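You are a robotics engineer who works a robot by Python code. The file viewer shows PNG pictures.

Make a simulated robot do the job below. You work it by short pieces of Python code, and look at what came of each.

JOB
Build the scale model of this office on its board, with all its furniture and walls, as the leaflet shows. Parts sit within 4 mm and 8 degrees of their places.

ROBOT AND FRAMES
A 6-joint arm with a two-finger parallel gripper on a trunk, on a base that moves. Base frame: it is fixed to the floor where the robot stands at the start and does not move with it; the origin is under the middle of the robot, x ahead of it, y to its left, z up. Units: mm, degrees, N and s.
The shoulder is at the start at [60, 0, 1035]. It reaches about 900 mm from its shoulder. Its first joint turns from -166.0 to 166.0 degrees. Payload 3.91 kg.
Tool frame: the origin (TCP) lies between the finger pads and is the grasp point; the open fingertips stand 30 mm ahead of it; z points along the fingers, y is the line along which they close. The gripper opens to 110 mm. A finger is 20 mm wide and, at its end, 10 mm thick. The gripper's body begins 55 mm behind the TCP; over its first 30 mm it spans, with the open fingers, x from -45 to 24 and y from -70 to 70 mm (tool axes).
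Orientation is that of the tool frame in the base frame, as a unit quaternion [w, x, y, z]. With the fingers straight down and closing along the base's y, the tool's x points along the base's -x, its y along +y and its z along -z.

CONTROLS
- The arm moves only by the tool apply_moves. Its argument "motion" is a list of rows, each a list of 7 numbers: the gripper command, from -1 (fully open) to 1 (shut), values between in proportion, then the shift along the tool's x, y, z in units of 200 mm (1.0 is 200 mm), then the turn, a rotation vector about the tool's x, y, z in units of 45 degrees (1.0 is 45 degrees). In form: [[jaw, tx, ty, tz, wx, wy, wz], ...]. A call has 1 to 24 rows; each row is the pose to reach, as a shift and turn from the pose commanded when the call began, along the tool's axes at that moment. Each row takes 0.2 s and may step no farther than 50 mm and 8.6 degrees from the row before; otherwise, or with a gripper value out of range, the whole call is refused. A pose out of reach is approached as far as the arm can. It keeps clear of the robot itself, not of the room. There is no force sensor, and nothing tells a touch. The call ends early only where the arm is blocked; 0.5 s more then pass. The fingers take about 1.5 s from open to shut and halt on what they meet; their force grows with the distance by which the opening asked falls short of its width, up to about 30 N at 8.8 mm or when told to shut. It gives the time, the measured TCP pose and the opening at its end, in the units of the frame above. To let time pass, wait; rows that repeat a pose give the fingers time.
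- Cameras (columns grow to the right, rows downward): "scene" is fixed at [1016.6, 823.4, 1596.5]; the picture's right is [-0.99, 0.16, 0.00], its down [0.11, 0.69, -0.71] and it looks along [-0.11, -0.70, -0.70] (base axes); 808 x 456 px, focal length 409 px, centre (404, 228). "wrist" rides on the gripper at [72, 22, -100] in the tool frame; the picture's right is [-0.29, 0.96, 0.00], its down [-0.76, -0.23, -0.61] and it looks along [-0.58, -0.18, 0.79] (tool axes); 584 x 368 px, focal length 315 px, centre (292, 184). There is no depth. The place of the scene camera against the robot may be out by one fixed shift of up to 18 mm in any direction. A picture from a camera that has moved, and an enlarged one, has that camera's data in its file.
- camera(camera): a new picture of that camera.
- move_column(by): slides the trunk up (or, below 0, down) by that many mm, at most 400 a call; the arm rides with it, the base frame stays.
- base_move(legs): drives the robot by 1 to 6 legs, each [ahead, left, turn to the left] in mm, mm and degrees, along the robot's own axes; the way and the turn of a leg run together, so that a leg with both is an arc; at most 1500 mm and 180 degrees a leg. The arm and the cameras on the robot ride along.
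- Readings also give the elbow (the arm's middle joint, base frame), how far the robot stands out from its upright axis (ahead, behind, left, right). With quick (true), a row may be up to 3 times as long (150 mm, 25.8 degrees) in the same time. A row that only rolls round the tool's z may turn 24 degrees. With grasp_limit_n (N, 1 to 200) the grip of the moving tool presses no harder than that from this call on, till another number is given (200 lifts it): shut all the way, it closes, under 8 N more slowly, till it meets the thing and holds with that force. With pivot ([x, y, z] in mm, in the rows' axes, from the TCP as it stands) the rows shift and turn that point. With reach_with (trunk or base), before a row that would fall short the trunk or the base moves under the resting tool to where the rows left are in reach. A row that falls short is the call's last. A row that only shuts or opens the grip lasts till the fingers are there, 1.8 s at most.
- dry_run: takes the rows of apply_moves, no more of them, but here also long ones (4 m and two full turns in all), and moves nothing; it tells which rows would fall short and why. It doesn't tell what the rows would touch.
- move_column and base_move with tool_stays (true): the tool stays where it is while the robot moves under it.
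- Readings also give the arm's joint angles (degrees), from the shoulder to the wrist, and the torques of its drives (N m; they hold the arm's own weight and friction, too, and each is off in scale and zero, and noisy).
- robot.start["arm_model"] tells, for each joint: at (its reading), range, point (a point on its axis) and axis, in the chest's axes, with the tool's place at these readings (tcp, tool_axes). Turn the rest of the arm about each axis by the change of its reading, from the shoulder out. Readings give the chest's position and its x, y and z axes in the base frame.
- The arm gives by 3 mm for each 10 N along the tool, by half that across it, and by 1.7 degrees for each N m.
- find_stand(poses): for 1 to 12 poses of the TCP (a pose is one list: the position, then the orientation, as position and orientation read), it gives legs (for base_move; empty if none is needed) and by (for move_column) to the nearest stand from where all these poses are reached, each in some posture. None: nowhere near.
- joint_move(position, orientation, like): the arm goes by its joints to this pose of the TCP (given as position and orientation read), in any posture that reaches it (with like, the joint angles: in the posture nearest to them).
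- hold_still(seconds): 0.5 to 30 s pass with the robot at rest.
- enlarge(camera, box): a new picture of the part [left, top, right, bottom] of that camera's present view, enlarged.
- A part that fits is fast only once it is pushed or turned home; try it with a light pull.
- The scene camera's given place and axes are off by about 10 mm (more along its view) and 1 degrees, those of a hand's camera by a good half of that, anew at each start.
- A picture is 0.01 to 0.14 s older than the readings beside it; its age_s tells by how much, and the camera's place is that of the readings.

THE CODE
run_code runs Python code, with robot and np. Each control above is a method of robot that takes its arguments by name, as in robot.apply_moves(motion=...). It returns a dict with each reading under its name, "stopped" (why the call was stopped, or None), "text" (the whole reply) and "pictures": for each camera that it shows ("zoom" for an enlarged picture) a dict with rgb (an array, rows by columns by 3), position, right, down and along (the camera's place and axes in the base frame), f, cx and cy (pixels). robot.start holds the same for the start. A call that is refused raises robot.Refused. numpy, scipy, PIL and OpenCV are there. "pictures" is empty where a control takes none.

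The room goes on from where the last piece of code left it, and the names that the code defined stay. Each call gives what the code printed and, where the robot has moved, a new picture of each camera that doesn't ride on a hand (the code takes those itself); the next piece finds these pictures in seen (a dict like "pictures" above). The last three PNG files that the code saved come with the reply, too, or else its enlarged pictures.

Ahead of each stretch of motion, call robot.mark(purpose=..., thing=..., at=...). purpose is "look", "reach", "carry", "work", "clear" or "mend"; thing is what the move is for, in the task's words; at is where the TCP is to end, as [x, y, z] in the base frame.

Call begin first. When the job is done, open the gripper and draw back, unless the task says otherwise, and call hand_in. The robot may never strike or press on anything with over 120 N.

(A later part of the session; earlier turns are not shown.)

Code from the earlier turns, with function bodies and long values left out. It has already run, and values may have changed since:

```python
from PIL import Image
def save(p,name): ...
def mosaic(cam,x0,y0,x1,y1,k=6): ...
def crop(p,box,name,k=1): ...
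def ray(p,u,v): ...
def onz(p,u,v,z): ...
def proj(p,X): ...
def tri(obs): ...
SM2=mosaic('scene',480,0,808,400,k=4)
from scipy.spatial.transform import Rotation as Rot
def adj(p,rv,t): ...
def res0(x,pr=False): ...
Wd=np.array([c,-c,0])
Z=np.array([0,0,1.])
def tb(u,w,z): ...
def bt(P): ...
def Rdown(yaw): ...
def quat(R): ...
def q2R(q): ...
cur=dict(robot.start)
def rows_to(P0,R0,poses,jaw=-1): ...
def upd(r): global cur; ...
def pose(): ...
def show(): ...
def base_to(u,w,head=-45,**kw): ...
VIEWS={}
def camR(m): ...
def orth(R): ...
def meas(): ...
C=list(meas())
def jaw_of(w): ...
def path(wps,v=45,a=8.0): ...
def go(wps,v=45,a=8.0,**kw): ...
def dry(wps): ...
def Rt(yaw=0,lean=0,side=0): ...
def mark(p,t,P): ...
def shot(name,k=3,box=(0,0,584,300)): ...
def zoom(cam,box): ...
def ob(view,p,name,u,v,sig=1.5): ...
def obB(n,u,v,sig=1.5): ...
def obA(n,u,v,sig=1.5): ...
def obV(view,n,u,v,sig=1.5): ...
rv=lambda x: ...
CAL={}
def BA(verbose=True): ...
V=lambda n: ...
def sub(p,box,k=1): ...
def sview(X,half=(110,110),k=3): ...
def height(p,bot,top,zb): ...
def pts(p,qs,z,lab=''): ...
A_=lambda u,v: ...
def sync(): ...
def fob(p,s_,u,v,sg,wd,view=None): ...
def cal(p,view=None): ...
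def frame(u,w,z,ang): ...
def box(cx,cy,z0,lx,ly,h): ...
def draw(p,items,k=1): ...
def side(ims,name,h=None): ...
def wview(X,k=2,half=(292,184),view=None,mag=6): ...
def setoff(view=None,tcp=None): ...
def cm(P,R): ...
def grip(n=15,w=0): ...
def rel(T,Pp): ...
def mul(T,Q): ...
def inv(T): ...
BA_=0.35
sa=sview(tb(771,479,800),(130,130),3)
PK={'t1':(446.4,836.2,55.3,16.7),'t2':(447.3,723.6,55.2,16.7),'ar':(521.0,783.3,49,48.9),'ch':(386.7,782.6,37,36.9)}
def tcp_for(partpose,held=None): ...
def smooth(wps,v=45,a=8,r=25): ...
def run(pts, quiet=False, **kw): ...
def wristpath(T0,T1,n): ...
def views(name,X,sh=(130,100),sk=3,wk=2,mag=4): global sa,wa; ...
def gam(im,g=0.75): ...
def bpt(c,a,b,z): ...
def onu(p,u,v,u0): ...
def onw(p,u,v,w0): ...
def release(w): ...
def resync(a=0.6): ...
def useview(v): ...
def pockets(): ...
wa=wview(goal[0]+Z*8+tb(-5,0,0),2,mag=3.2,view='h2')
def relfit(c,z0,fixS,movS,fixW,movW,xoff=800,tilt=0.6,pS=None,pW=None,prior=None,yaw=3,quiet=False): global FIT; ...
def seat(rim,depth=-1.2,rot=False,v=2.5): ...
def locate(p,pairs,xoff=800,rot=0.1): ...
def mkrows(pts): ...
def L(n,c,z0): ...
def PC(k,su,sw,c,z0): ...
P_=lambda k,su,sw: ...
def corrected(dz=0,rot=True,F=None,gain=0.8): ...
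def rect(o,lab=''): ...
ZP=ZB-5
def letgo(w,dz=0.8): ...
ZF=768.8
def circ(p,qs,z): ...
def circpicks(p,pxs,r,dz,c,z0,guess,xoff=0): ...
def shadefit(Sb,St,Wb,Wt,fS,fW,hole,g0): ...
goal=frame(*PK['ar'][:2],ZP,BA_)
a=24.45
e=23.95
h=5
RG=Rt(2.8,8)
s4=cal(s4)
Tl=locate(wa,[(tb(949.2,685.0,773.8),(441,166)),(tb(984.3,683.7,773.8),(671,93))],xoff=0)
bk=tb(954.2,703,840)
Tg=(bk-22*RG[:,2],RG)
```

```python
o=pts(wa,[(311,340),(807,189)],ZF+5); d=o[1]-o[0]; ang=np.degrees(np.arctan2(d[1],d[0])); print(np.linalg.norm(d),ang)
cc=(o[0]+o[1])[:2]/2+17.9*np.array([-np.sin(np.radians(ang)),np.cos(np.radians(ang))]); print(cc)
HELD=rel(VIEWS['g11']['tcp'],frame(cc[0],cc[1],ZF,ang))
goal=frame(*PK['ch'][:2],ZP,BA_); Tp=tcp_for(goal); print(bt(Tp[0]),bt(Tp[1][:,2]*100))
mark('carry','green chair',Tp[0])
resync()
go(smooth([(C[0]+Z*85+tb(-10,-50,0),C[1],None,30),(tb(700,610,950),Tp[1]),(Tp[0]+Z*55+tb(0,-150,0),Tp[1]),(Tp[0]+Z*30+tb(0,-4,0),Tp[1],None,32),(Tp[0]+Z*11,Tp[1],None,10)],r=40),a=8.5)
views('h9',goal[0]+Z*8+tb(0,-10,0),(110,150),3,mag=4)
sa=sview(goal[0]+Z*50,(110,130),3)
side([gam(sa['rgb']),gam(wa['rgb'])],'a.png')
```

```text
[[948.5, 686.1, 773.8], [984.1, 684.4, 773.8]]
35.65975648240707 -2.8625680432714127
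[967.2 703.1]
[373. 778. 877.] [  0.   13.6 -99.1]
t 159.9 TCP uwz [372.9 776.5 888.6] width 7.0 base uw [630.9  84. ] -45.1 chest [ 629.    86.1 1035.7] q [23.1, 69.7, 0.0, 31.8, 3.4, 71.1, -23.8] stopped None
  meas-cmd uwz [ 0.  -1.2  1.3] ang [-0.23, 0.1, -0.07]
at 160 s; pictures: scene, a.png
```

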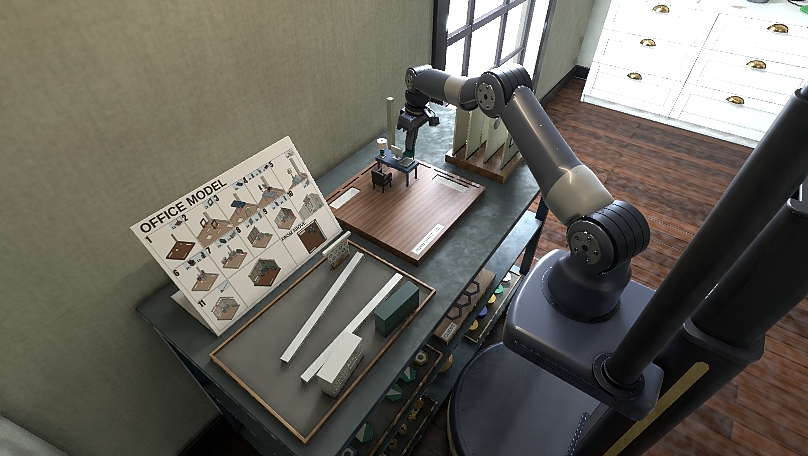

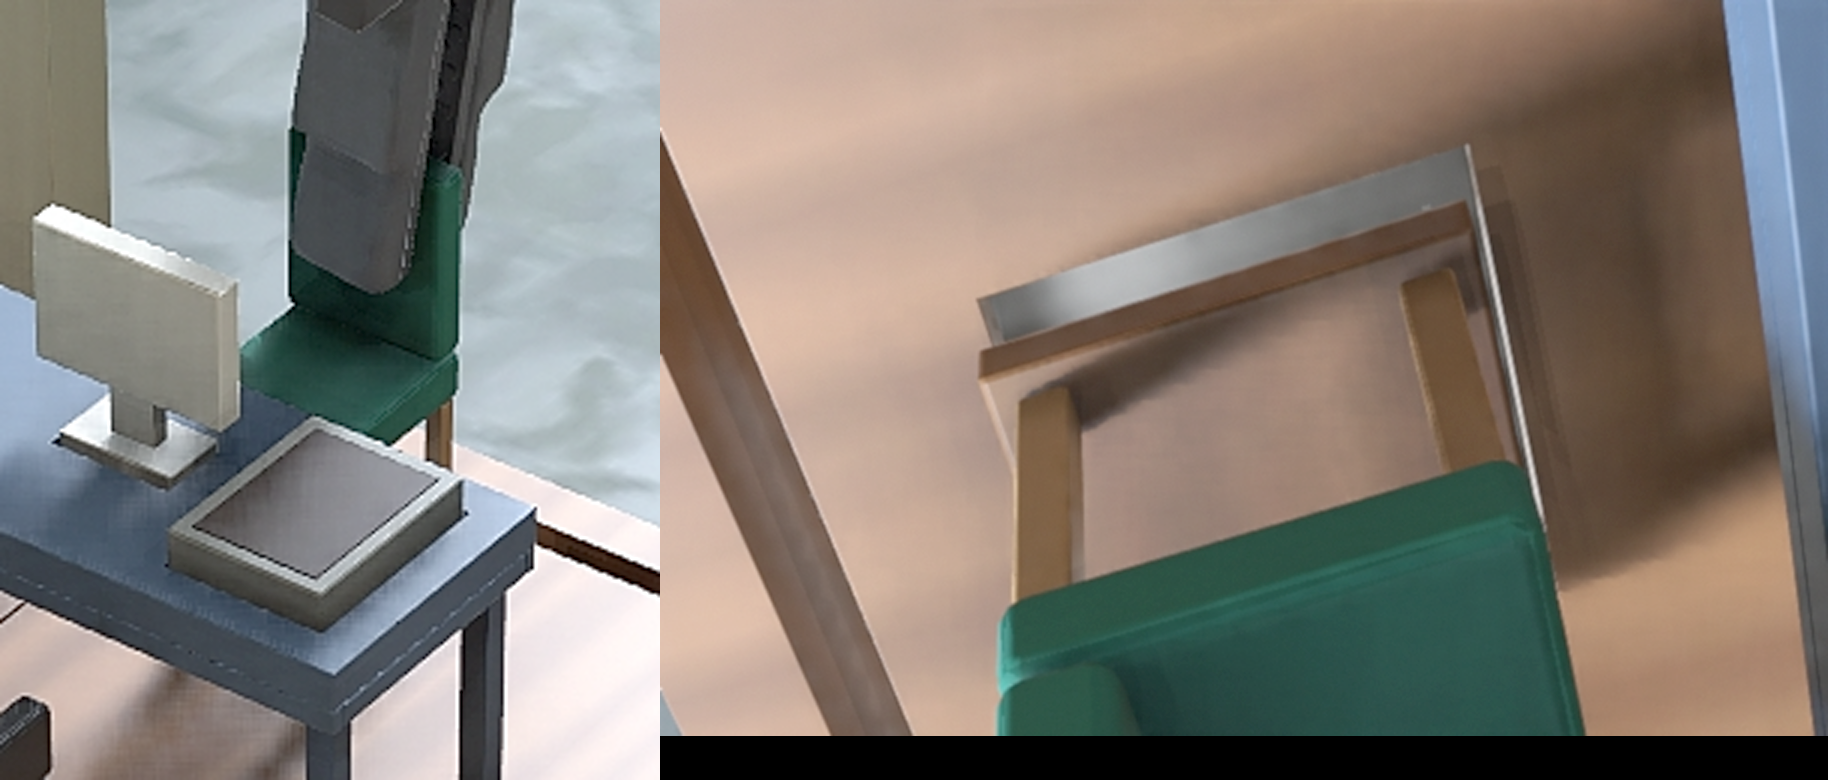

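```python
# seat seam at the chair's back corner, from the tray picture
Pc=frame(967.6,702.6,ZF,-2.8); ed=Pc[0]+Pc[1]@np.array([-16.6,16.6,0])   # part y = -w side
print(bt(ed)); o,d=ray(s4,1133-640,322); t=((ed-o)[:2]@d[:2])/(d[:2]@d[:2]); q=o+t*d; print(bt(q)); hs=q[2]-ZF
ab=(bt(q)[0]-967.6,bt(q)[1]-702.6); t_=np.radians(2.8); ab=(ab[0]*np.cos(t_)-ab[1]*np.sin(t_),ab[0]*np.sin(t_)+ab[1]*np.cos(t_)); print(ab,hs)
a,b=18.4,18.35;e,g=17.9,17.85;h=5
relfit(PK['ch'],ZP,[],[((ab[0],ab[1],hs),(457,351))],
 [((-a,-b,h),(976,299)),((a,-b,h),(1470,143)),(((a,-b,h),(a,b,h)),(1548,530))],
 [((-e,-g,0),(980,351)),((e,-g,0),(1466,202)),((-e,-g,5),(977,380)),((e,-g,5),(1472,230)),(((e,-g,0),(e,g,0)),(1531,480))],xoff=660,tilt=0.4,prior=[(2,12.0,0.9)])
go([corrected(6.6)+(None,3)])
views('h9b',goal[0]+Z*5+tb(0,-10,0),(110,150),3,mag=4)
sa=sview(goal[0]+Z*50,(110,130),3)
side([gam(sa['rgb']),gam(wa['rgb'])],'a.png')
```

```text
[950.2 686.8 768.8]
[950.9 687.3 813. ]
(np.float64(-15.920495660154014), np.float64(-16.12197273453133)) 44.24722686472046
offset uwz [-0.67, 0.7, 11.4] +- [0.16, 0.29, 0.66] rot(u,w,z) [-0.14, 0.58, 0.15] +- [0.39, 0.58, 0.37]
scene shift [ 0.2  0.2 -0.1] wrist shift [-0.9  1.5 -0.9] res [-0.1, 0.0, 1.0, -0.5, -0.4, 0.3, -0.5, -0.4, 0.1, 0.4, -0.7, 0.1, 0.9, 1.4, -0.4, -3.4]
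t 160.5 TCP uwz [374.4 776.3 884.1] width 7.0 base uw [630.9  84. ] -45.1 chest [ 629.    86.1 1035.7] q [22.8, 69.9, 0.0, 32.3, 2.7, 70.3, -23.4] stopped None
  meas-cmd uwz [-0.5 -0.6  0.5] ang [-0.23, -0.08, 0.05]
at 161 s; pictures: scene, a.png
```

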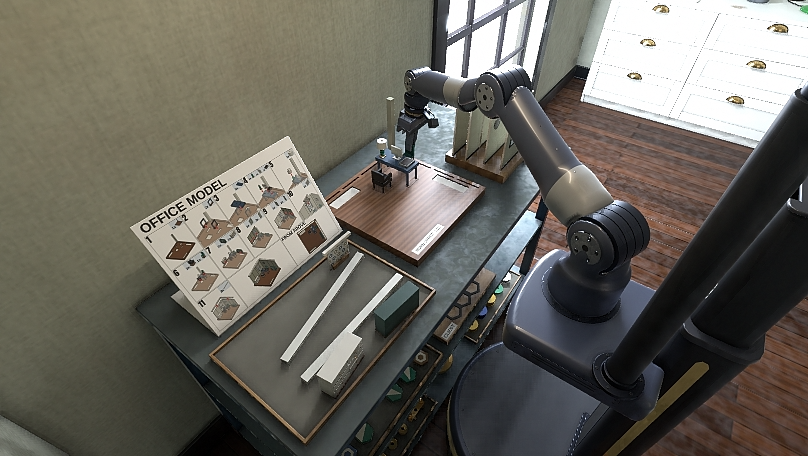

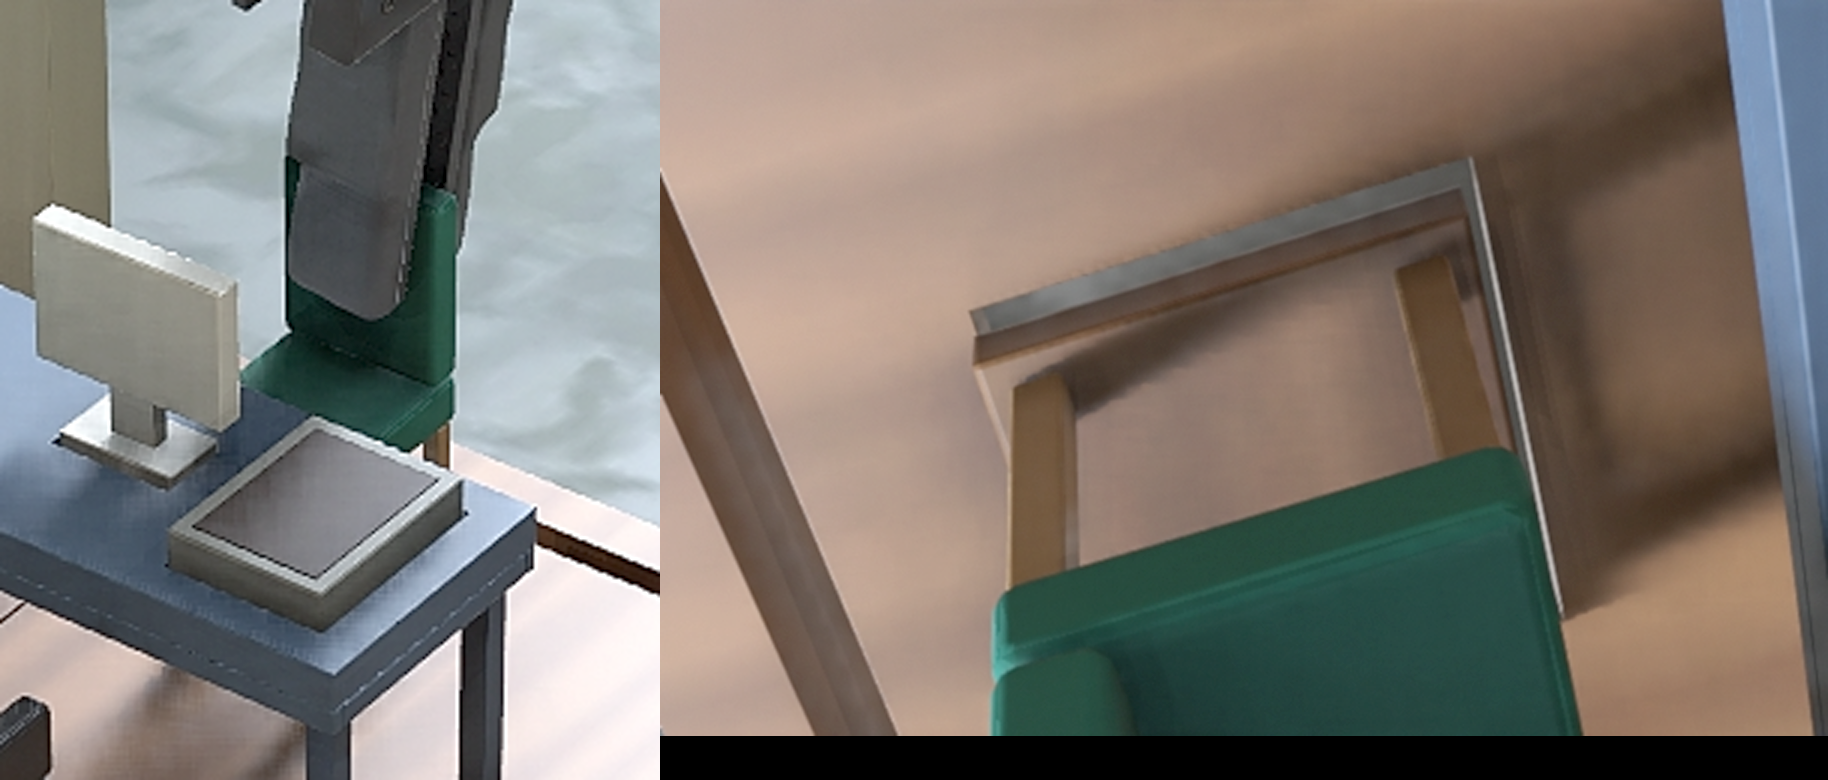

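```python
relfit(PK['ch'],ZP,[],[((ab[0],ab[1],hs),(453,378))],
 [((-a,-b,h),(969,311)),((a,-b,h),(1473,156)),((a,b,h),(1566,619))],
 [((-e,-g,0),(975,337)),((e,-g,0),(1461,187)),((-e,-g,5),(973,366)),((e,-g,5),(1467,215))],xoff=660,tilt=0.4,prior=[(2,6.5,0.7)])
mark('work','green chair',corrected(0,False)[0])
seat(5.7,-1.0)
views('h9c',goal[0]+Z*5+tb(0,-10,0),(110,150),1,mag=4,wk=1)
side([gam(wa['rgb'])],'a.png')
```

```text
offset uwz [-0.65, 0.98, 5.82] +- [0.14, 0.27, 0.59] rot(u,w,z) [-0.12, 0.07, 0.22] +- [0.38, 0.39, 0.3]
scene shift [0.  0.1 0. ] wrist shift [-0.7  1.7 -0.6] res [-0.0, -0.0, 0.7, -0.1, -0.2, 0.4, -0.6, -0.4, -0.3, -0.2, -0.0, -0.2, -0.4, 0.5, 0.8, 0.0]
t 161.6 TCP uwz [375.5 776.5 878.5] width 7.0 base uw [630.9  84. ] -45.1 chest [ 629.    86.1 1035.8] q [22.8, 70.0, 0.0, 33.0, 2.7, 69.4, -23.4] stopped None
  meas-cmd uwz [ 0.2 -0.7  1.6] ang [-0.21, -0.08, 0.05]
torque change [-1.17, 1.32, -0.05, 1.24, 0.05, 0.24, 0.04]
at 162 s; pictures: scene, a.png
```

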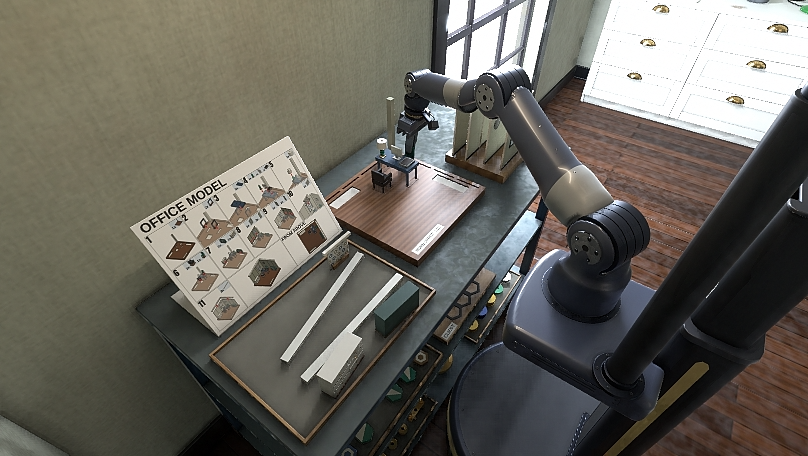

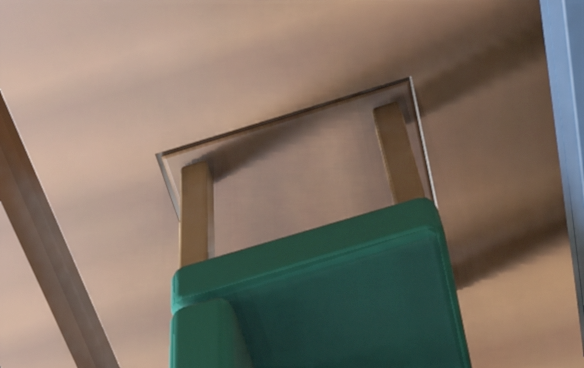

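```python
mark('clear','green chair',C[0]+Z*45)
letgo(20,0.5); resync()
X=CAL['X']; sbc=np.mean([bt(X['xsb%d'%i]) for i in range(4)],0); print(sbc)
RS=Rt(-96.5,0); part=frame(sbc[0],sbc[1],ZF,6.5); Tg=(part[0]+part[1][:,0]*20+Z*(839.3-11+30-ZF),RS)
mark('reach','sideboard',Tg[0])
go(smooth([(C[0]+Z*62+tb(0,-25,0),C[1],20,24),(tb(600,570,950),Rt(-45,3),48),(Tg[0]+Z*75,RS,48),(Tg[0]+Z*36,RS,48,19)]),a=8.5)
views('v12',tb(870,470,820),(100,100),3,wk=2,mag=1.5)
Image.fromarray(gam(wa['rgb'])).save('a.png')
```

```text
width 20.0
[867.4 469.8 839.4]
t 167.5 TCP uwz [889.  473.5 896.1] width 48.0 base uw [630.9  84. ] -45.1 chest [ 629.8   85.2 1034.6] q [-38.2, 35.6, 0.0, 96.4, -0.1, 47.9, 134.9] stopped None
  meas-cmd uwz [2.1 0.5 1.3] ang [-0.04, 0.0, 0.01]
at 168 s; pictures: scene, a.png
```

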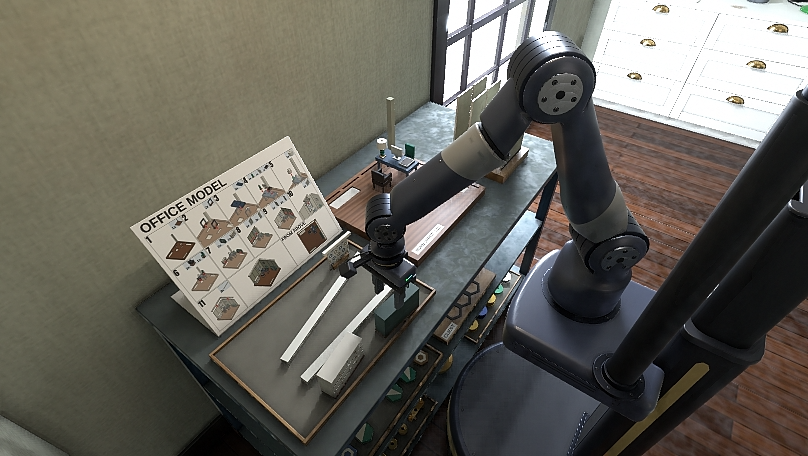

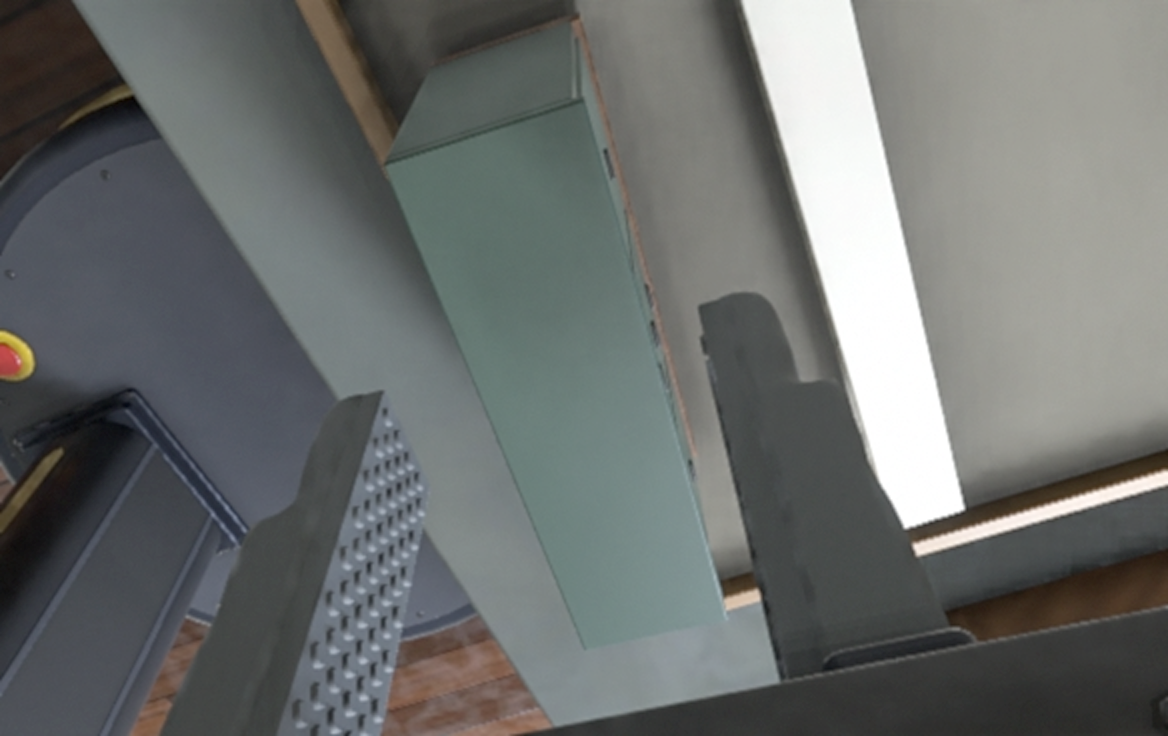

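```python
for n,a_ in [('sb1',(386,163)),('sb3',(583,102)),('sb0',(585,649)),('sb2',(727,619))]: ob('v12',wa,'x'+n,*a_,2.5)
BA(False); X=CAL['X']; print(bt(CAL['tv']['v12'][0]-VIEWS['v12']['tcp'][0]))
q=np.array([bt(X['xsb%d'%i]) for i in range(4)]); print(q); sbc=q.mean(0); ang=np.degrees(np.arctan2(*(q[1]+q[3]-q[0]-q[2])[1::-1])); print(sbc,ang)
pockets(); ZB=CAL['zb']; ZP=ZB-5
resync(); C[0]=CAL['tv']['v12'][0].copy()
RS=Rt(-90-ang,0); part=frame(sbc[0],sbc[1],ZF,ang); Tg=(part[0]+part[1][:,0]*20+Z*(sbc[2]-12+30-ZF),RS)
mark('reach','sideboard',Tg[0])
go([(Tg[0]+Z*14+tb(1,0,0),RS,46,14),(Tg[0]+tb(1,0,0),RS,46,7)])
Tm=meas(); grip(30)
HELD=rel((Tg[0]+(Tm[0]-Tg[0])*0.6,RS),part)
goal=frame(*PK['sb'][:2],ZP,BA_-90); Tp=tcp_for(goal); print(bt(Tp[0]),bt(Tp[1][:,0]*100))
mark('carry','sideboard',Tp[0])
resync()
go(smooth([(C[0]+Z*70,C[1],None,25),(tb(620,545,935),Rt(-40,0),None,38),(Tp[0]+Z*50+tb(8,-6,0),Tp[1],None,38),(Tp[0]+Z*12+tb(1,0,0),Tp[1],None,12)],r=35),a=8.5)
views('h10',goal[0]+Z*8+tb(0,-25,0),(170,130),3,mag=2.6)
sa=sview(goal[0]+Z*15,(150,120),3)
side([gam(sa['rgb']),gam(wa['rgb'])],'a.png')
```

```text
[-0.   0.4 -0.2]
[[812.5 446.8 839.6]
 [926.6 459.7 840.3]
 [808.3 479.4 839.5]
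 [923.  492.  839.6]]
[867.6 469.5 839.7] 6.333071220988945
{'t1': [445.9, 835.5, 54.6, 16.0], 't2': [446.8, 723.0, 54.9, 16.2], 'ar': [520.4, 782.6, 48.6, 48.3], 'ch': [386.3, 782.0, 37.2, 35.9], 'sb': [379.6, 621.8, 34.3, 116.5], 'dr': [624.1, 847.2, 109.1, 36.3], 'L': [459.3, 826.3, 17.0, 17.0], 'M': [441.5, 784.1, 15.0, 25.0], 'B': [445.9, 742.1, 43.3, 33.2]}
t 168.7 TCP uwz [888.1 471.5 857. ] width 46.3 base uw [630.9  84. ] -45.1 chest [ 629.9   85.3 1034.6] q [-38.3, 40.3, 0.0, 97.6, -0.2, 42.0, 135.0] stopped None
  meas-cmd uwz [-0.5 -0.8 -1.4] ang [-0.01, -0.14, -0.18]
width 33.5 None
[379.2 601.5 872.9] [   0.6 -100.     0. ]
t 174.5 TCP uwz [380.5 602.7 883.6] width 33.5 base uw [630.9  84. ] -45.1 chest [ 630.    85.8 1034.2] q [28.7, 48.9, 0.0, 74.0, 0.1, 57.2, -28.4] stopped None
  meas-cmd uwz [-0.2  1.1 -1.1] ang [0.12, 0.07, 0.1]
at 175 s; pictures: scene
```

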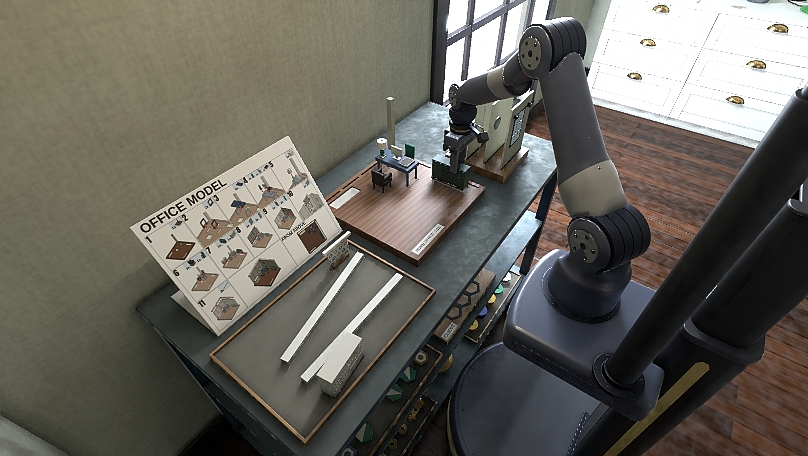

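```python
Image.fromarray(gam(sa['rgb'])).save('a.png'); Image.fromarray(gam(wa['rgb'])).save('b.png')
```

```text
at 175 s; pictures: a.png, b.png
```

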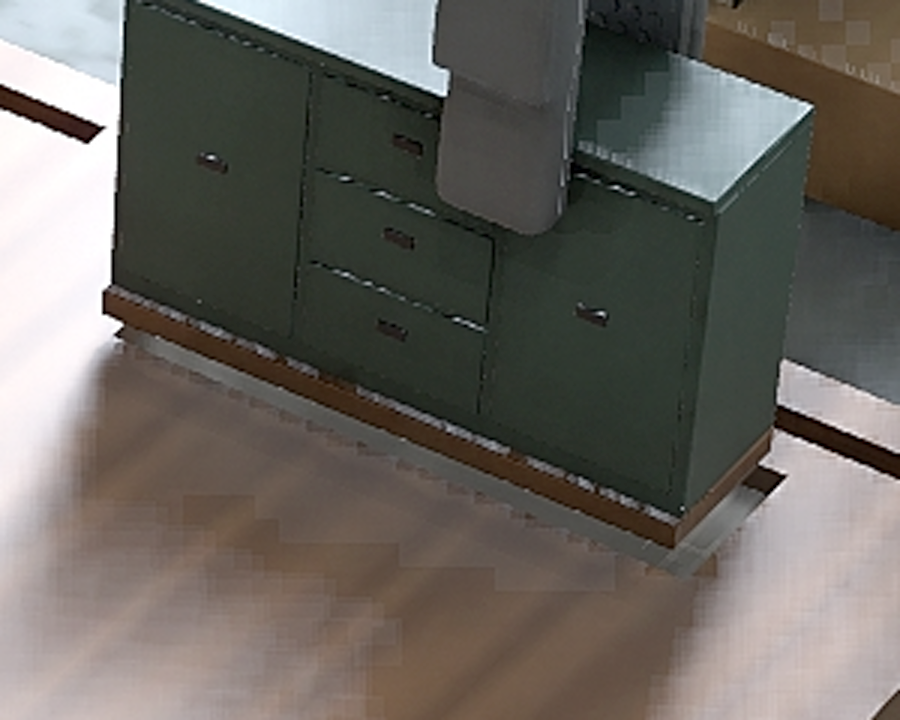

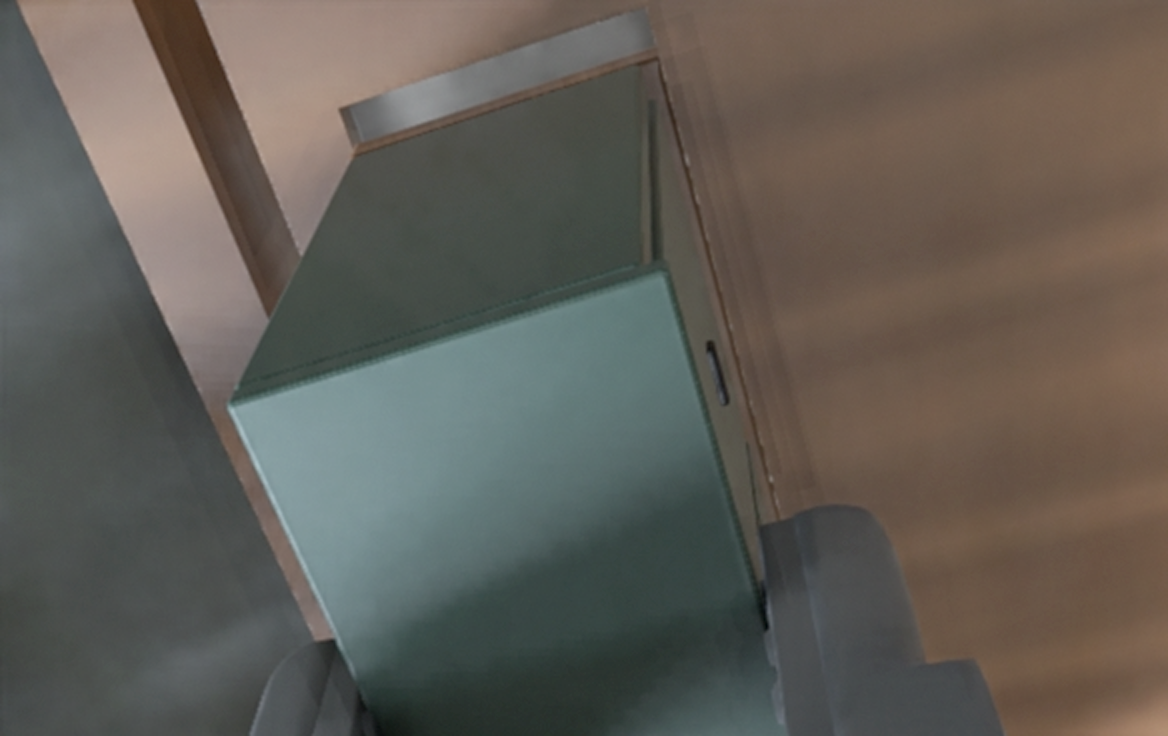

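```python
a,b=17.3,58.4;e,g=16.8,57.9;h=5
relfit(PK['sb'],ZP,[((a,b,h),(112,335)),((a,-b,h),(685,578)),((-a,-b,h),(786,476))],
 [((e,g,5),(103,289)),((e,-g,5),(676,527)),((-e,-g,5),(773,428)),((e,g,0),(103,312)),((e,-g,0),(674,549)),((-e,-g,0),(771,450))],
 [((-a,-b,h),(338,108)),((a,-b,h),(646,8)),(((a,-b,h),(a,b,h)),(781,515))],
 [((-e,-g,0),(359,145)),((e,-g,0),(657,49)),((-e,-g,5),(352,157)),((e,-g,5),(659,59)),(((e,-g,0),(e,g,0)),(778,515))],xoff=0,tilt=1.0)
go([corrected(6.7)+(None,3)])
views('h10b',goal[0]+Z*5+tb(0,-32,0),(170,130),3,mag=2.6)
sa=sview(goal[0]+Z*10,(135,100),3)
side([gam(sa['rgb']),gam(wa['rgb'])],'a.png')
```

```text
offset uwz [0.74, 2.61, 9.63] +- [0.2, 0.11, 0.29] rot(u,w,z) [0.24, 0.16, -0.05] +- [0.18, 0.42, 0.17]
scene shift [-0.1  0.  -0.4] wrist shift [-0.2  0.8 -0.2] res [0.4, 0.5, 0.9, -0.1, 0.5, -0.3, 0.7, 0.0, -0.8, -0.5, 0.1, -0.2, -0.1, -0.1, -1.3, 0.3, -0.5, 0.5, 3.4, 0.3, 0.3, -0.1, -2.9, -1.0, 0.1, 0.8, -0.8, -0.3, 0.6, -0.4, -0.2, 0.2]
t 175.3 TCP uwz [380.4 600.6 881.1] width 33.5 base uw [630.9  84. ] -45.1 chest [ 630.    85.8 1034.2] q [28.8, 49.0, 0.0, 74.3, 0.1, 56.8, -28.4] stopped None
  meas-cmd uwz [ 0.8  1.8 -1.3] ang [0.35, 0.38, 0.03]
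at 175 s; pictures: scene, a.png
```

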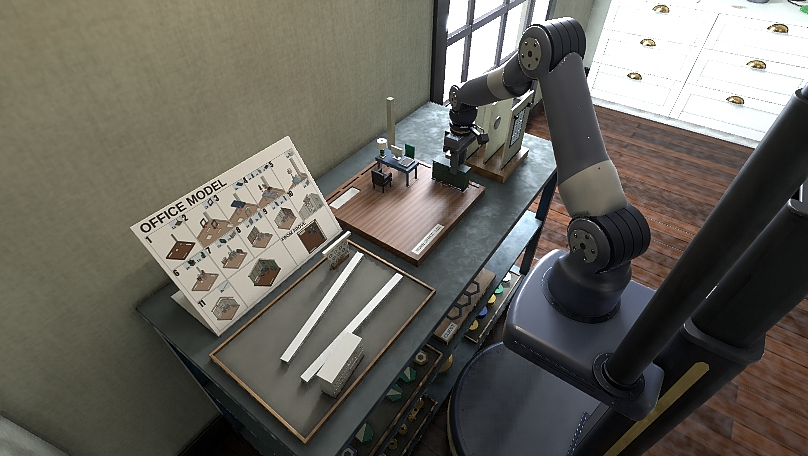

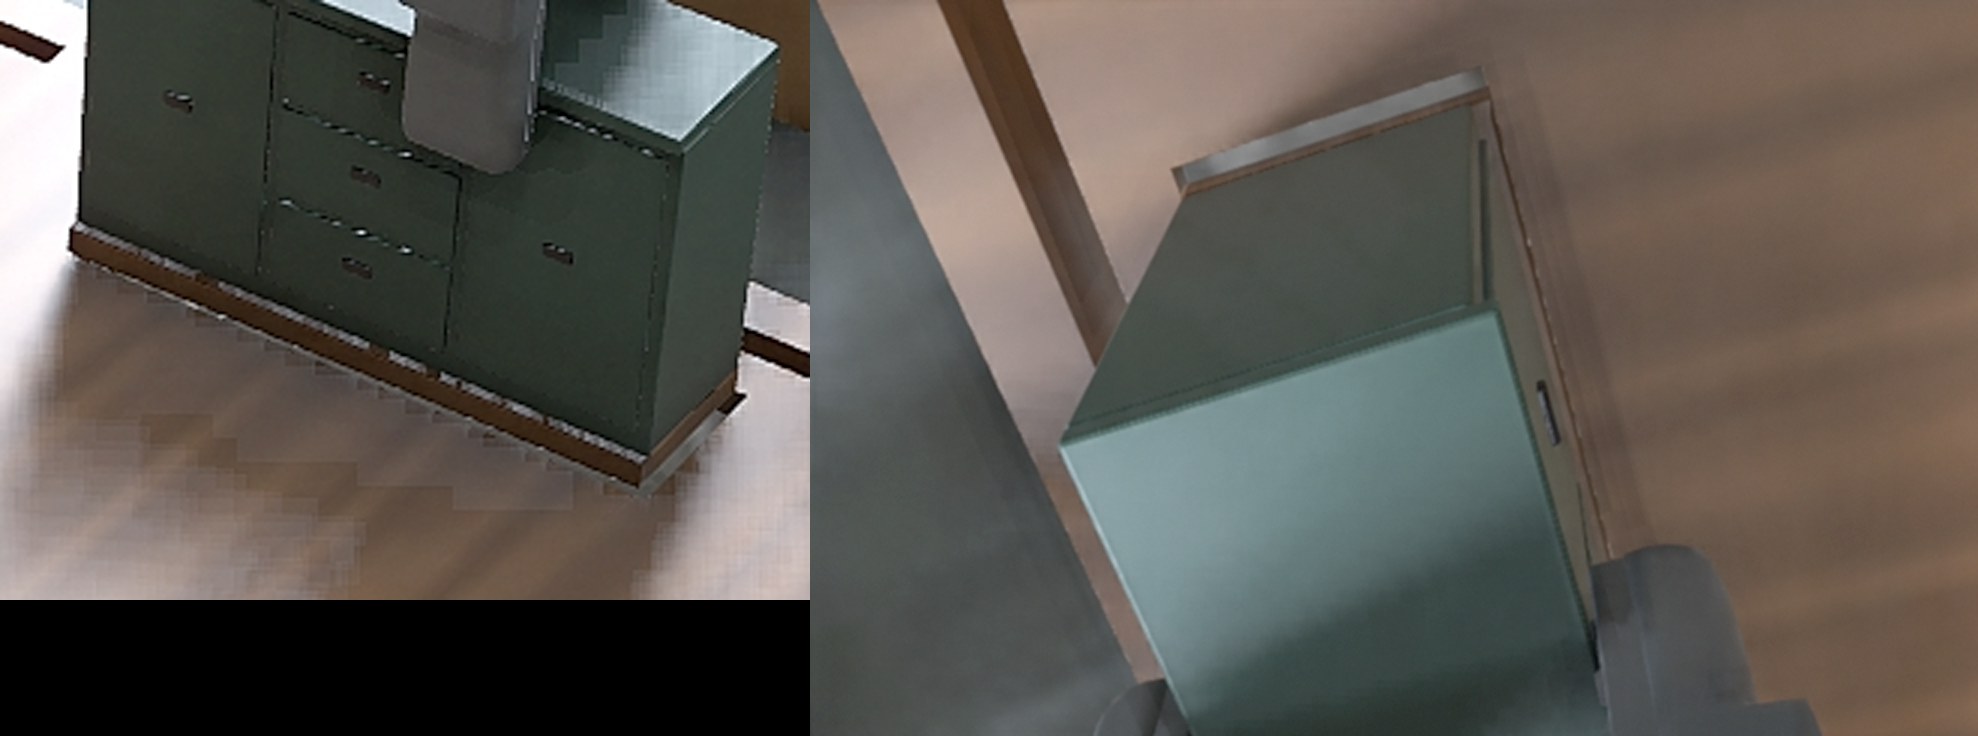

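```python
relfit(PK['sb'],ZP,[((a,b,h),(73,255)),((a,-b,h),(646,497)),((-a,-b,h),(747,395))],
 [((e,g,5),(70,228)),((e,-g,5),(642,464)),((-e,-g,5),(739,367)),((e,g,0),(70,251)),((e,-g,0),(640,487)),((-e,-g,0),(737,389))],
 [((-a,-b,h),(1171,169)),((a,-b,h),(1482,66)),(((a,-b,h),(a,b,h)),(1612,558))],
 [((-e,-g,0),(1188,183)),((e,-g,0),(1489,87)),((-e,-g,5),(1182,195)),((e,-g,5),(1491,97)),(((e,-g,0),(e,g,0)),(1610,558))],xoff=810,tilt=1.0)
mark('work','sideboard',corrected(0,False)[0])
go([corrected(6.0,False,gain=0.9)+(None,3)],quiet=True)
t0=np.array(cur['joint torques']); go([(C[0]-Z*7,C[1],None,2.5)]); print(np.round(np.array(cur['joint torques'])-t0,2).tolist())
views('h10c',goal[0]+Z*5+tb(0,-32,0),(170,130),3,mag=2.6,wk=1)
sa=sview(goal[0]+Z*10,(135,100),2)
side([gam(sa['rgb']),gam(wa['rgb'])],'a.png')
s5=sview(tb(1043,480,805),(200,228),2); Image.fromarray(s5['rgb']).save('b.png')
```

```text
offset uwz [0.59, 1.14, 5.92] +- [0.18, 0.11, 0.28] rot(u,w,z) [0.49, 0.47, -0.18] +- [0.17, 0.41, 0.17]
scene shift [-0.   0.1 -0.4] wrist shift [-1.2  1.3 -1.3] res [0.1, 0.0, 0.6, 0.1, 0.2, -0.1, 1.0, -0.0, -0.8, 0.0, 0.2, -0.5, 0.2, -0.1, -1.3, 0.2, -0.4, 0.3, 1.4, -0.5, 0.2, 0.5, -1.8, -0.2, -0.1, 0.6, -0.8, -0.4, 0.7, -0.6, 0.0, 0.4]
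t 176.6 TCP uwz [379.  599.3 873.7] width 33.5 base uw [630.9  84. ] -45.1 chest [ 630.    85.8 1034.3] q [29.0, 49.6, 0.0, 74.7, 0.2, 55.8, -28.8] stopped None
  meas-cmd uwz [-0.3  1.8 -1.4] ang [0.22, 0.3, 0.04]
[0.19, 0.77, 0.12, 0.22, -0.07, -0.01, 0.0]
at 177 s; pictures: scene, a.png, b.png
```

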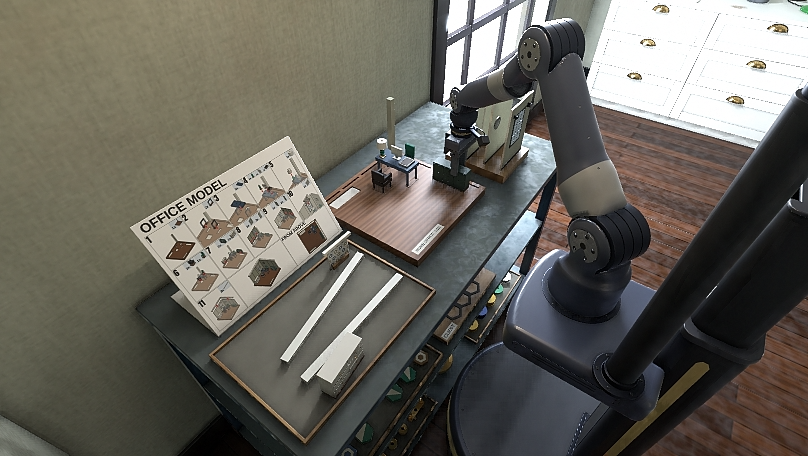

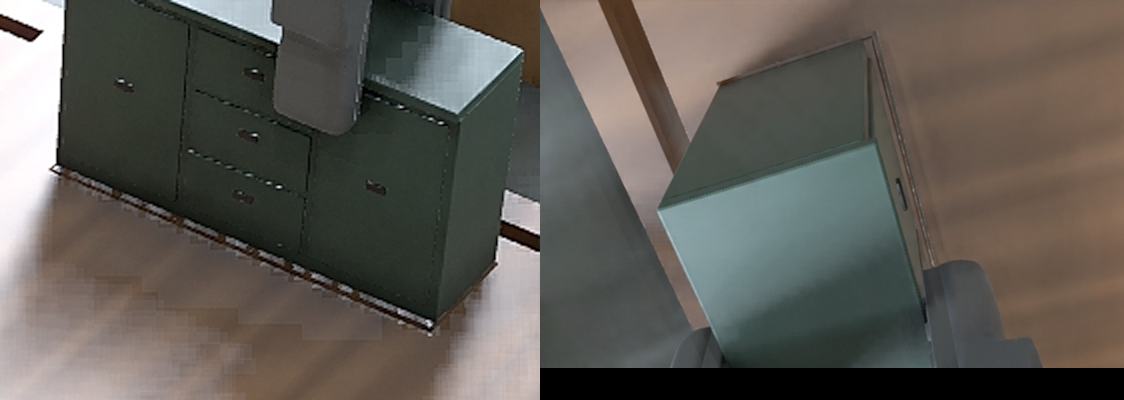

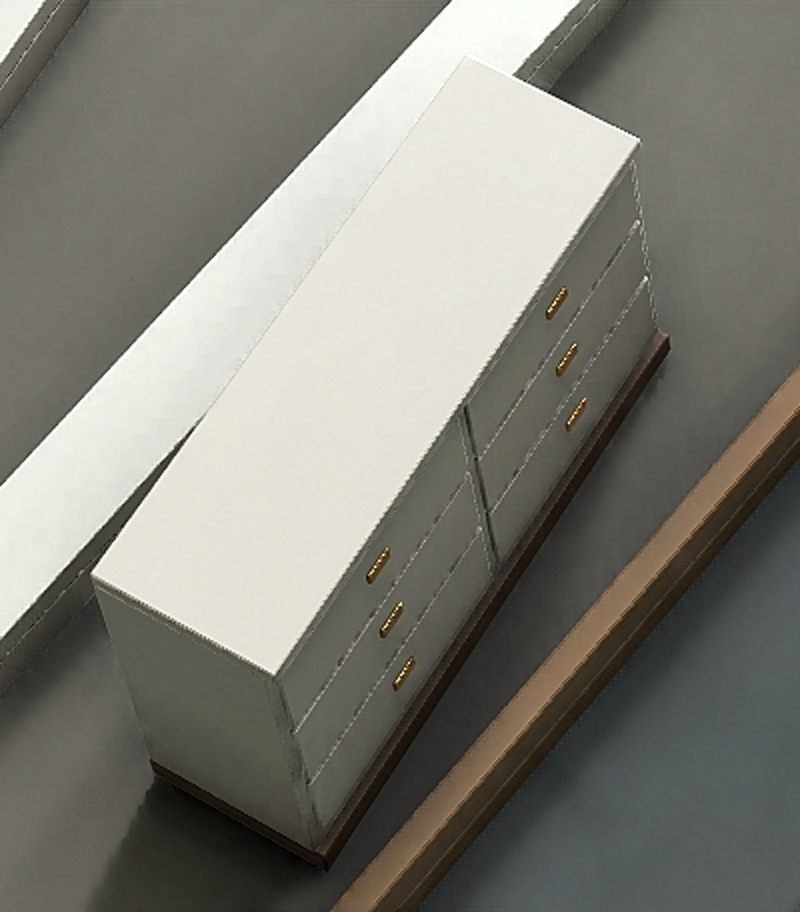

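```python
SB=cal(mosaic('scene',400,270,560,456,k=6)); Image.fromarray(gam(SB['rgb'],0.55)).save('a.png')
print(bt(tri([(V('v1'),480+428/3,80+228/3),(cal(SM2),60+364/3,820+850/3)])[0]),bt(tri([(V('v1'),480+148/3,80+592/3),(cal(SM2),60+570/3,820+200/3)])[0]))
print(cur['stands out'])
```

```text
[-52.2 401.7  60.4] [-52.6 400.9 414.2]
[571.0, 296.0, 296.0, 307.0]
at 177 s; pictures: a.png
```

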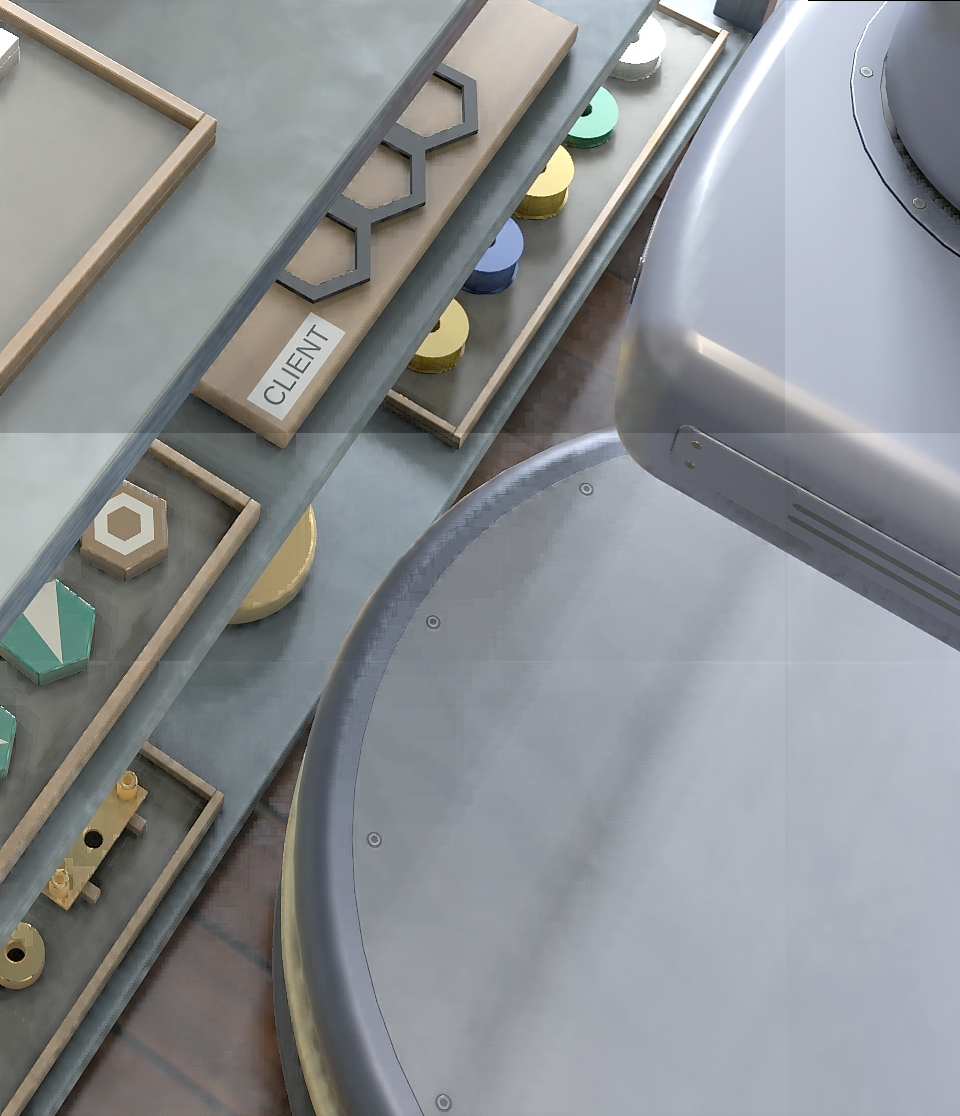

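```python
for z in(55,60,65): pts(SB,[(748,42),(610,258),(480,455),(290,748),(200,886),(48,1112)],z,'shelf')
pts(V('v1'),[(640,149),(800,95),(1000,17)],60.4,'v1')
s5=cal(s5)
o=pts(s5,[(466,57),(641,142),(274,676),(91,576)],840.2,'dresser top'); print(rect(o[:3]),rect(o[1:]),o.mean(0))
o2=pts(s5,[(668,337),(327,857),(150,764)],ZF+5,'plate'); dc=rect(o2)
dang=-7.2
mark('clear','sideboard',C[0]+Z*45)
letgo(48,0.2); resync()
RDr=Rt(90-dang,0); part=frame(dc[0],dc[1],ZF,dang); Tg=(part[0]-part[1][:,0]*13+Z*(840.2-12+30-ZF),RDr)
mark('reach','dresser',Tg[0])
go(smooth([(C[0]+Z*50+tb(5,-5,0),C[1],48,22),(tb(700,540,935),Rt(45,0),50),(Tg[0]+Z*70,RDr,50),(Tg[0]+Z*34,RDr,50,18)]),a=8.5)
views('v13',tb(1035,480,820),(100,100),3,wk=2,mag=1.5)
Image.fromarray(wa['rgb']).save('a.png')
```

```text
shelf [[-48.5, 402.3, 55.0], [201.7, 401.3, 55.0], [401.0, 402.8, 55.0], [653.1, 403.0, 55.0], [757.5, 403.3, 55.0], [913.3, 405.9, 55.0]]
shelf [[-44.1, 401.4, 60.0], [205.3, 400.4, 60.0], [403.9, 401.9, 60.0], [655.2, 402.1, 60.0], [759.3, 402.4, 60.0], [914.6, 405.0, 60.0]]
shelf [[-39.7, 400.6, 65.0], [208.9, 399.5, 65.0], [406.9, 401.0, 65.0], [657.3, 401.2, 65.0], [761.0, 401.5, 65.0], [915.8, 404.2, 65.0]]
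v1 [[-30.4, 401.1, 60.4], [158.3, 405.0, 60.4], [379.9, 400.3, 60.4]]
dresser top [[992.7, 505.1, 840.2], [987.9, 469.8, 840.2], [1093.8, 456.0, 840.2], [1098.6, 491.1, 840.2]]
 centre [1043.3  480.5  840.2] sides 35.6 106.9 angles 82.2 -7.4
 centre [1043.2  480.4  840.2] sides 106.9 35.4 angles 172.6 82.2
[1043.3  480.5  840.2] [1043.2  480.4  840.2] [1043.2  480.5  840.2]
plate [[987.7, 470.1, 773.8], [1093.4, 456.0, 773.8], [1099.0, 491.0, 773.8]]
 centre [1043.3  480.6  773.8] sides 106.6 35.5 angles 172.4 80.9
width 48.1
t 183.1 TCP uwz [1030.5  482.9  893.9] width 50.7 base uw [630.9  84. ] -45.1 chest [ 630.3   85.4 1034.5] q [-49.8, 48.3, 0.0, 73.1, 0.0, 58.7, -47.2] stopped None
  meas-cmd uwz [ 0.8 -0.4  2.1] ang [-0.01, -0.11, -0.2]
at 183 s; pictures: scene, a.png
```

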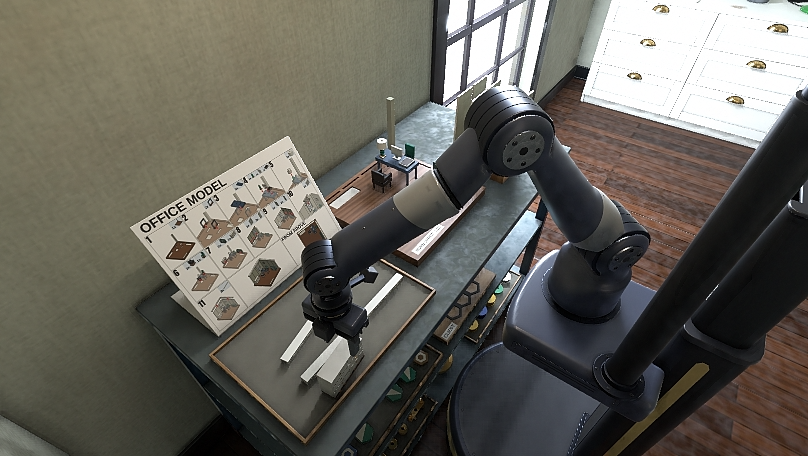

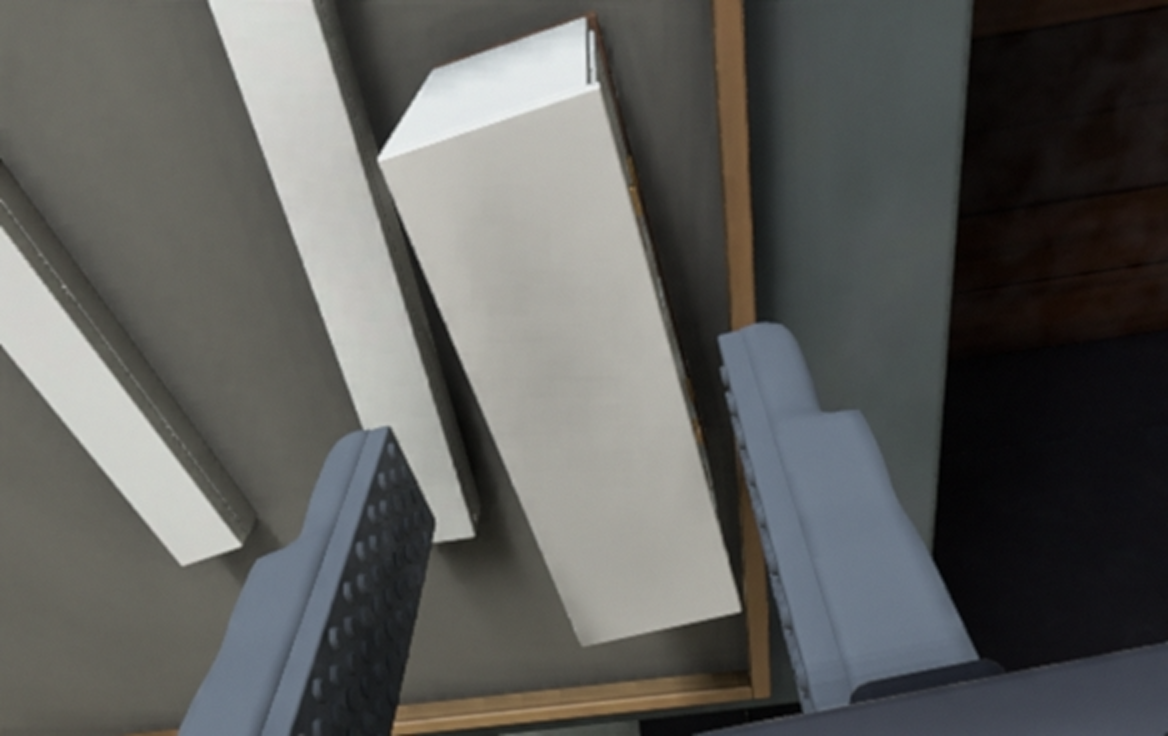

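```python
Tl=locate(wa,[(tb(*o[0]),(378,159)),(tb(*o[1]),(599,88)),(tb(*o[2]),(742,610)),(tb(*o[3]),(584,646))],xoff=0)
resync(); C[0]=(C[0]+Tl[0])/2
dang=-7.5; RDr=Rt(90-dang,0); part=frame(1043.25,480.5,ZF,dang); Tg=(part[0]-part[1][:,0]*11+Z*(840.2-11.5+30-ZF),RDr)
mark('reach','dresser',Tg[0])
go([(Tg[0]+Z*14,RDr,49,14),(Tg[0],RDr,49,7)])
Tm=meas(); grip(30)
HELD=rel((Tg[0]+(Tm[0]-Tg[0])*0.6,RDr),part)
PK['dr']=(623.7,847.2,108.0,36.6)
goal=frame(*PK['dr'][:2],ZP,BA_); Tp=tcp_for(goal); print(bt(Tp[0]),bt(Tp[1][:,0]*100))
mark('carry','dresser',Tp[0])
resync()
go([(C[0]+Z*65,C[1],None,22)],quiet=True)
r=upd(robot.base_move(legs=[[13.0,-90.0,0.1]])); show(); sync()
def tilted(T,O,deg):
    """T turned about the line along u through O, so that what is above O leans toward the robot"""
    R=Rot.from_rotvec(np.cross(Z,-Wd)*np.radians(deg)).as_matrix(); return (O+R@(T[0]-O),R@T[1])
def reach(T):
    sh=np.array(cur['chest position'])+np.array(cur['chest axes'])[0]*60; return np.linalg.norm(T[0]-205*T[1][:,2]-sh)
for t in(0,0.5,1,1.5): print(t,reach(tilted(Tp,goal[0],t)),reach(tilted((Tp[0]+Z*40,Tp[1]),goal[0]+Z*40,t)))
```

```text
located TCP [1032.3  482.2  893.3] shift [ 1.   0.3 -1. ] res [0.3, 1.8, 0.9, -2.0, -0.4, 0.1, -1.0, -0.1]
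t 184.4 TCP uwz [1032.   482.2  855.7] width 48.6 base uw [630.9  84. ] -45.1 chest [ 630.2   85.5 1034.5] q [-49.8, 52.0, 0.0, 73.6, 0.0, 54.5, -47.6] stopped None
  meas-cmd uwz [-0.5  0.6 -2.5] ang [0.1, -0.2, -0.04]
width 35.4 None
[612.3 847.4 873.2] [-100.    -0.6    0. ]
t 187.5 TCP uwz [943.6 494.8 921.2] width 35.4 base uw [539.4  96.3] -44.6 chest [ 539.4   98.4 1034.8] q [-49.8, 45.8, 0.0, 71.8, 0.2, 62.2, -47.8] stopped None
0 694.172888686583 697.816622028474
0.5 691.6313323795267 695.2878530757745
1 689.0886846146462 692.7568020659469
1.5 686.545127973607 690.2236377042343
at 188 s; pictures: scene
```

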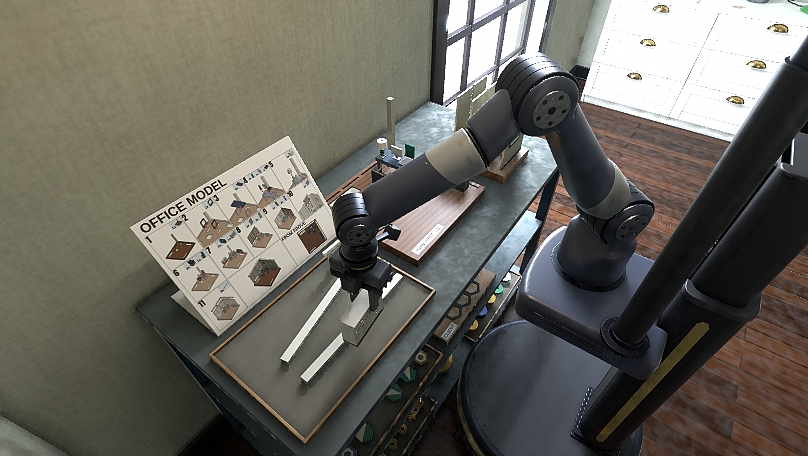

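```python
Tt=tilted(Tp,goal[0],1.2)
mark('carry','dresser',Tp[0])
go(smooth([(tb(650,620,935),Tt[1],None,40),(Tt[0]+Z*38+tb(0,-35,0),Tt[1],None,36),(Tt[0]+Z*12+tb(0,-1,0),Tt[1],None,11)],r=45),a=8.5)
views('h11',goal[0]+Z*8+tb(-32,0,0),(170,130),3,mag=2.6)
sa=sview(goal[0]+Z*12,(135,120),3)
side([gam(sa['rgb']),gam(wa['rgb'])],'a.png')
```

```text
t 191.5 TCP uwz [610.7 845.6 885.7] width 35.4 base uw [539.4  96.3] -44.6 chest [ 539.4   99.4 1034.8] q [-5.8, 78.8, 0.0, 13.5, 0.0, 86.6, -83.6] stopped None
  meas-cmd uwz [-1.2  0.4  0.3] ang [0.11, 0.05, -0.01]
at 192 s; pictures: scene, a.png
```

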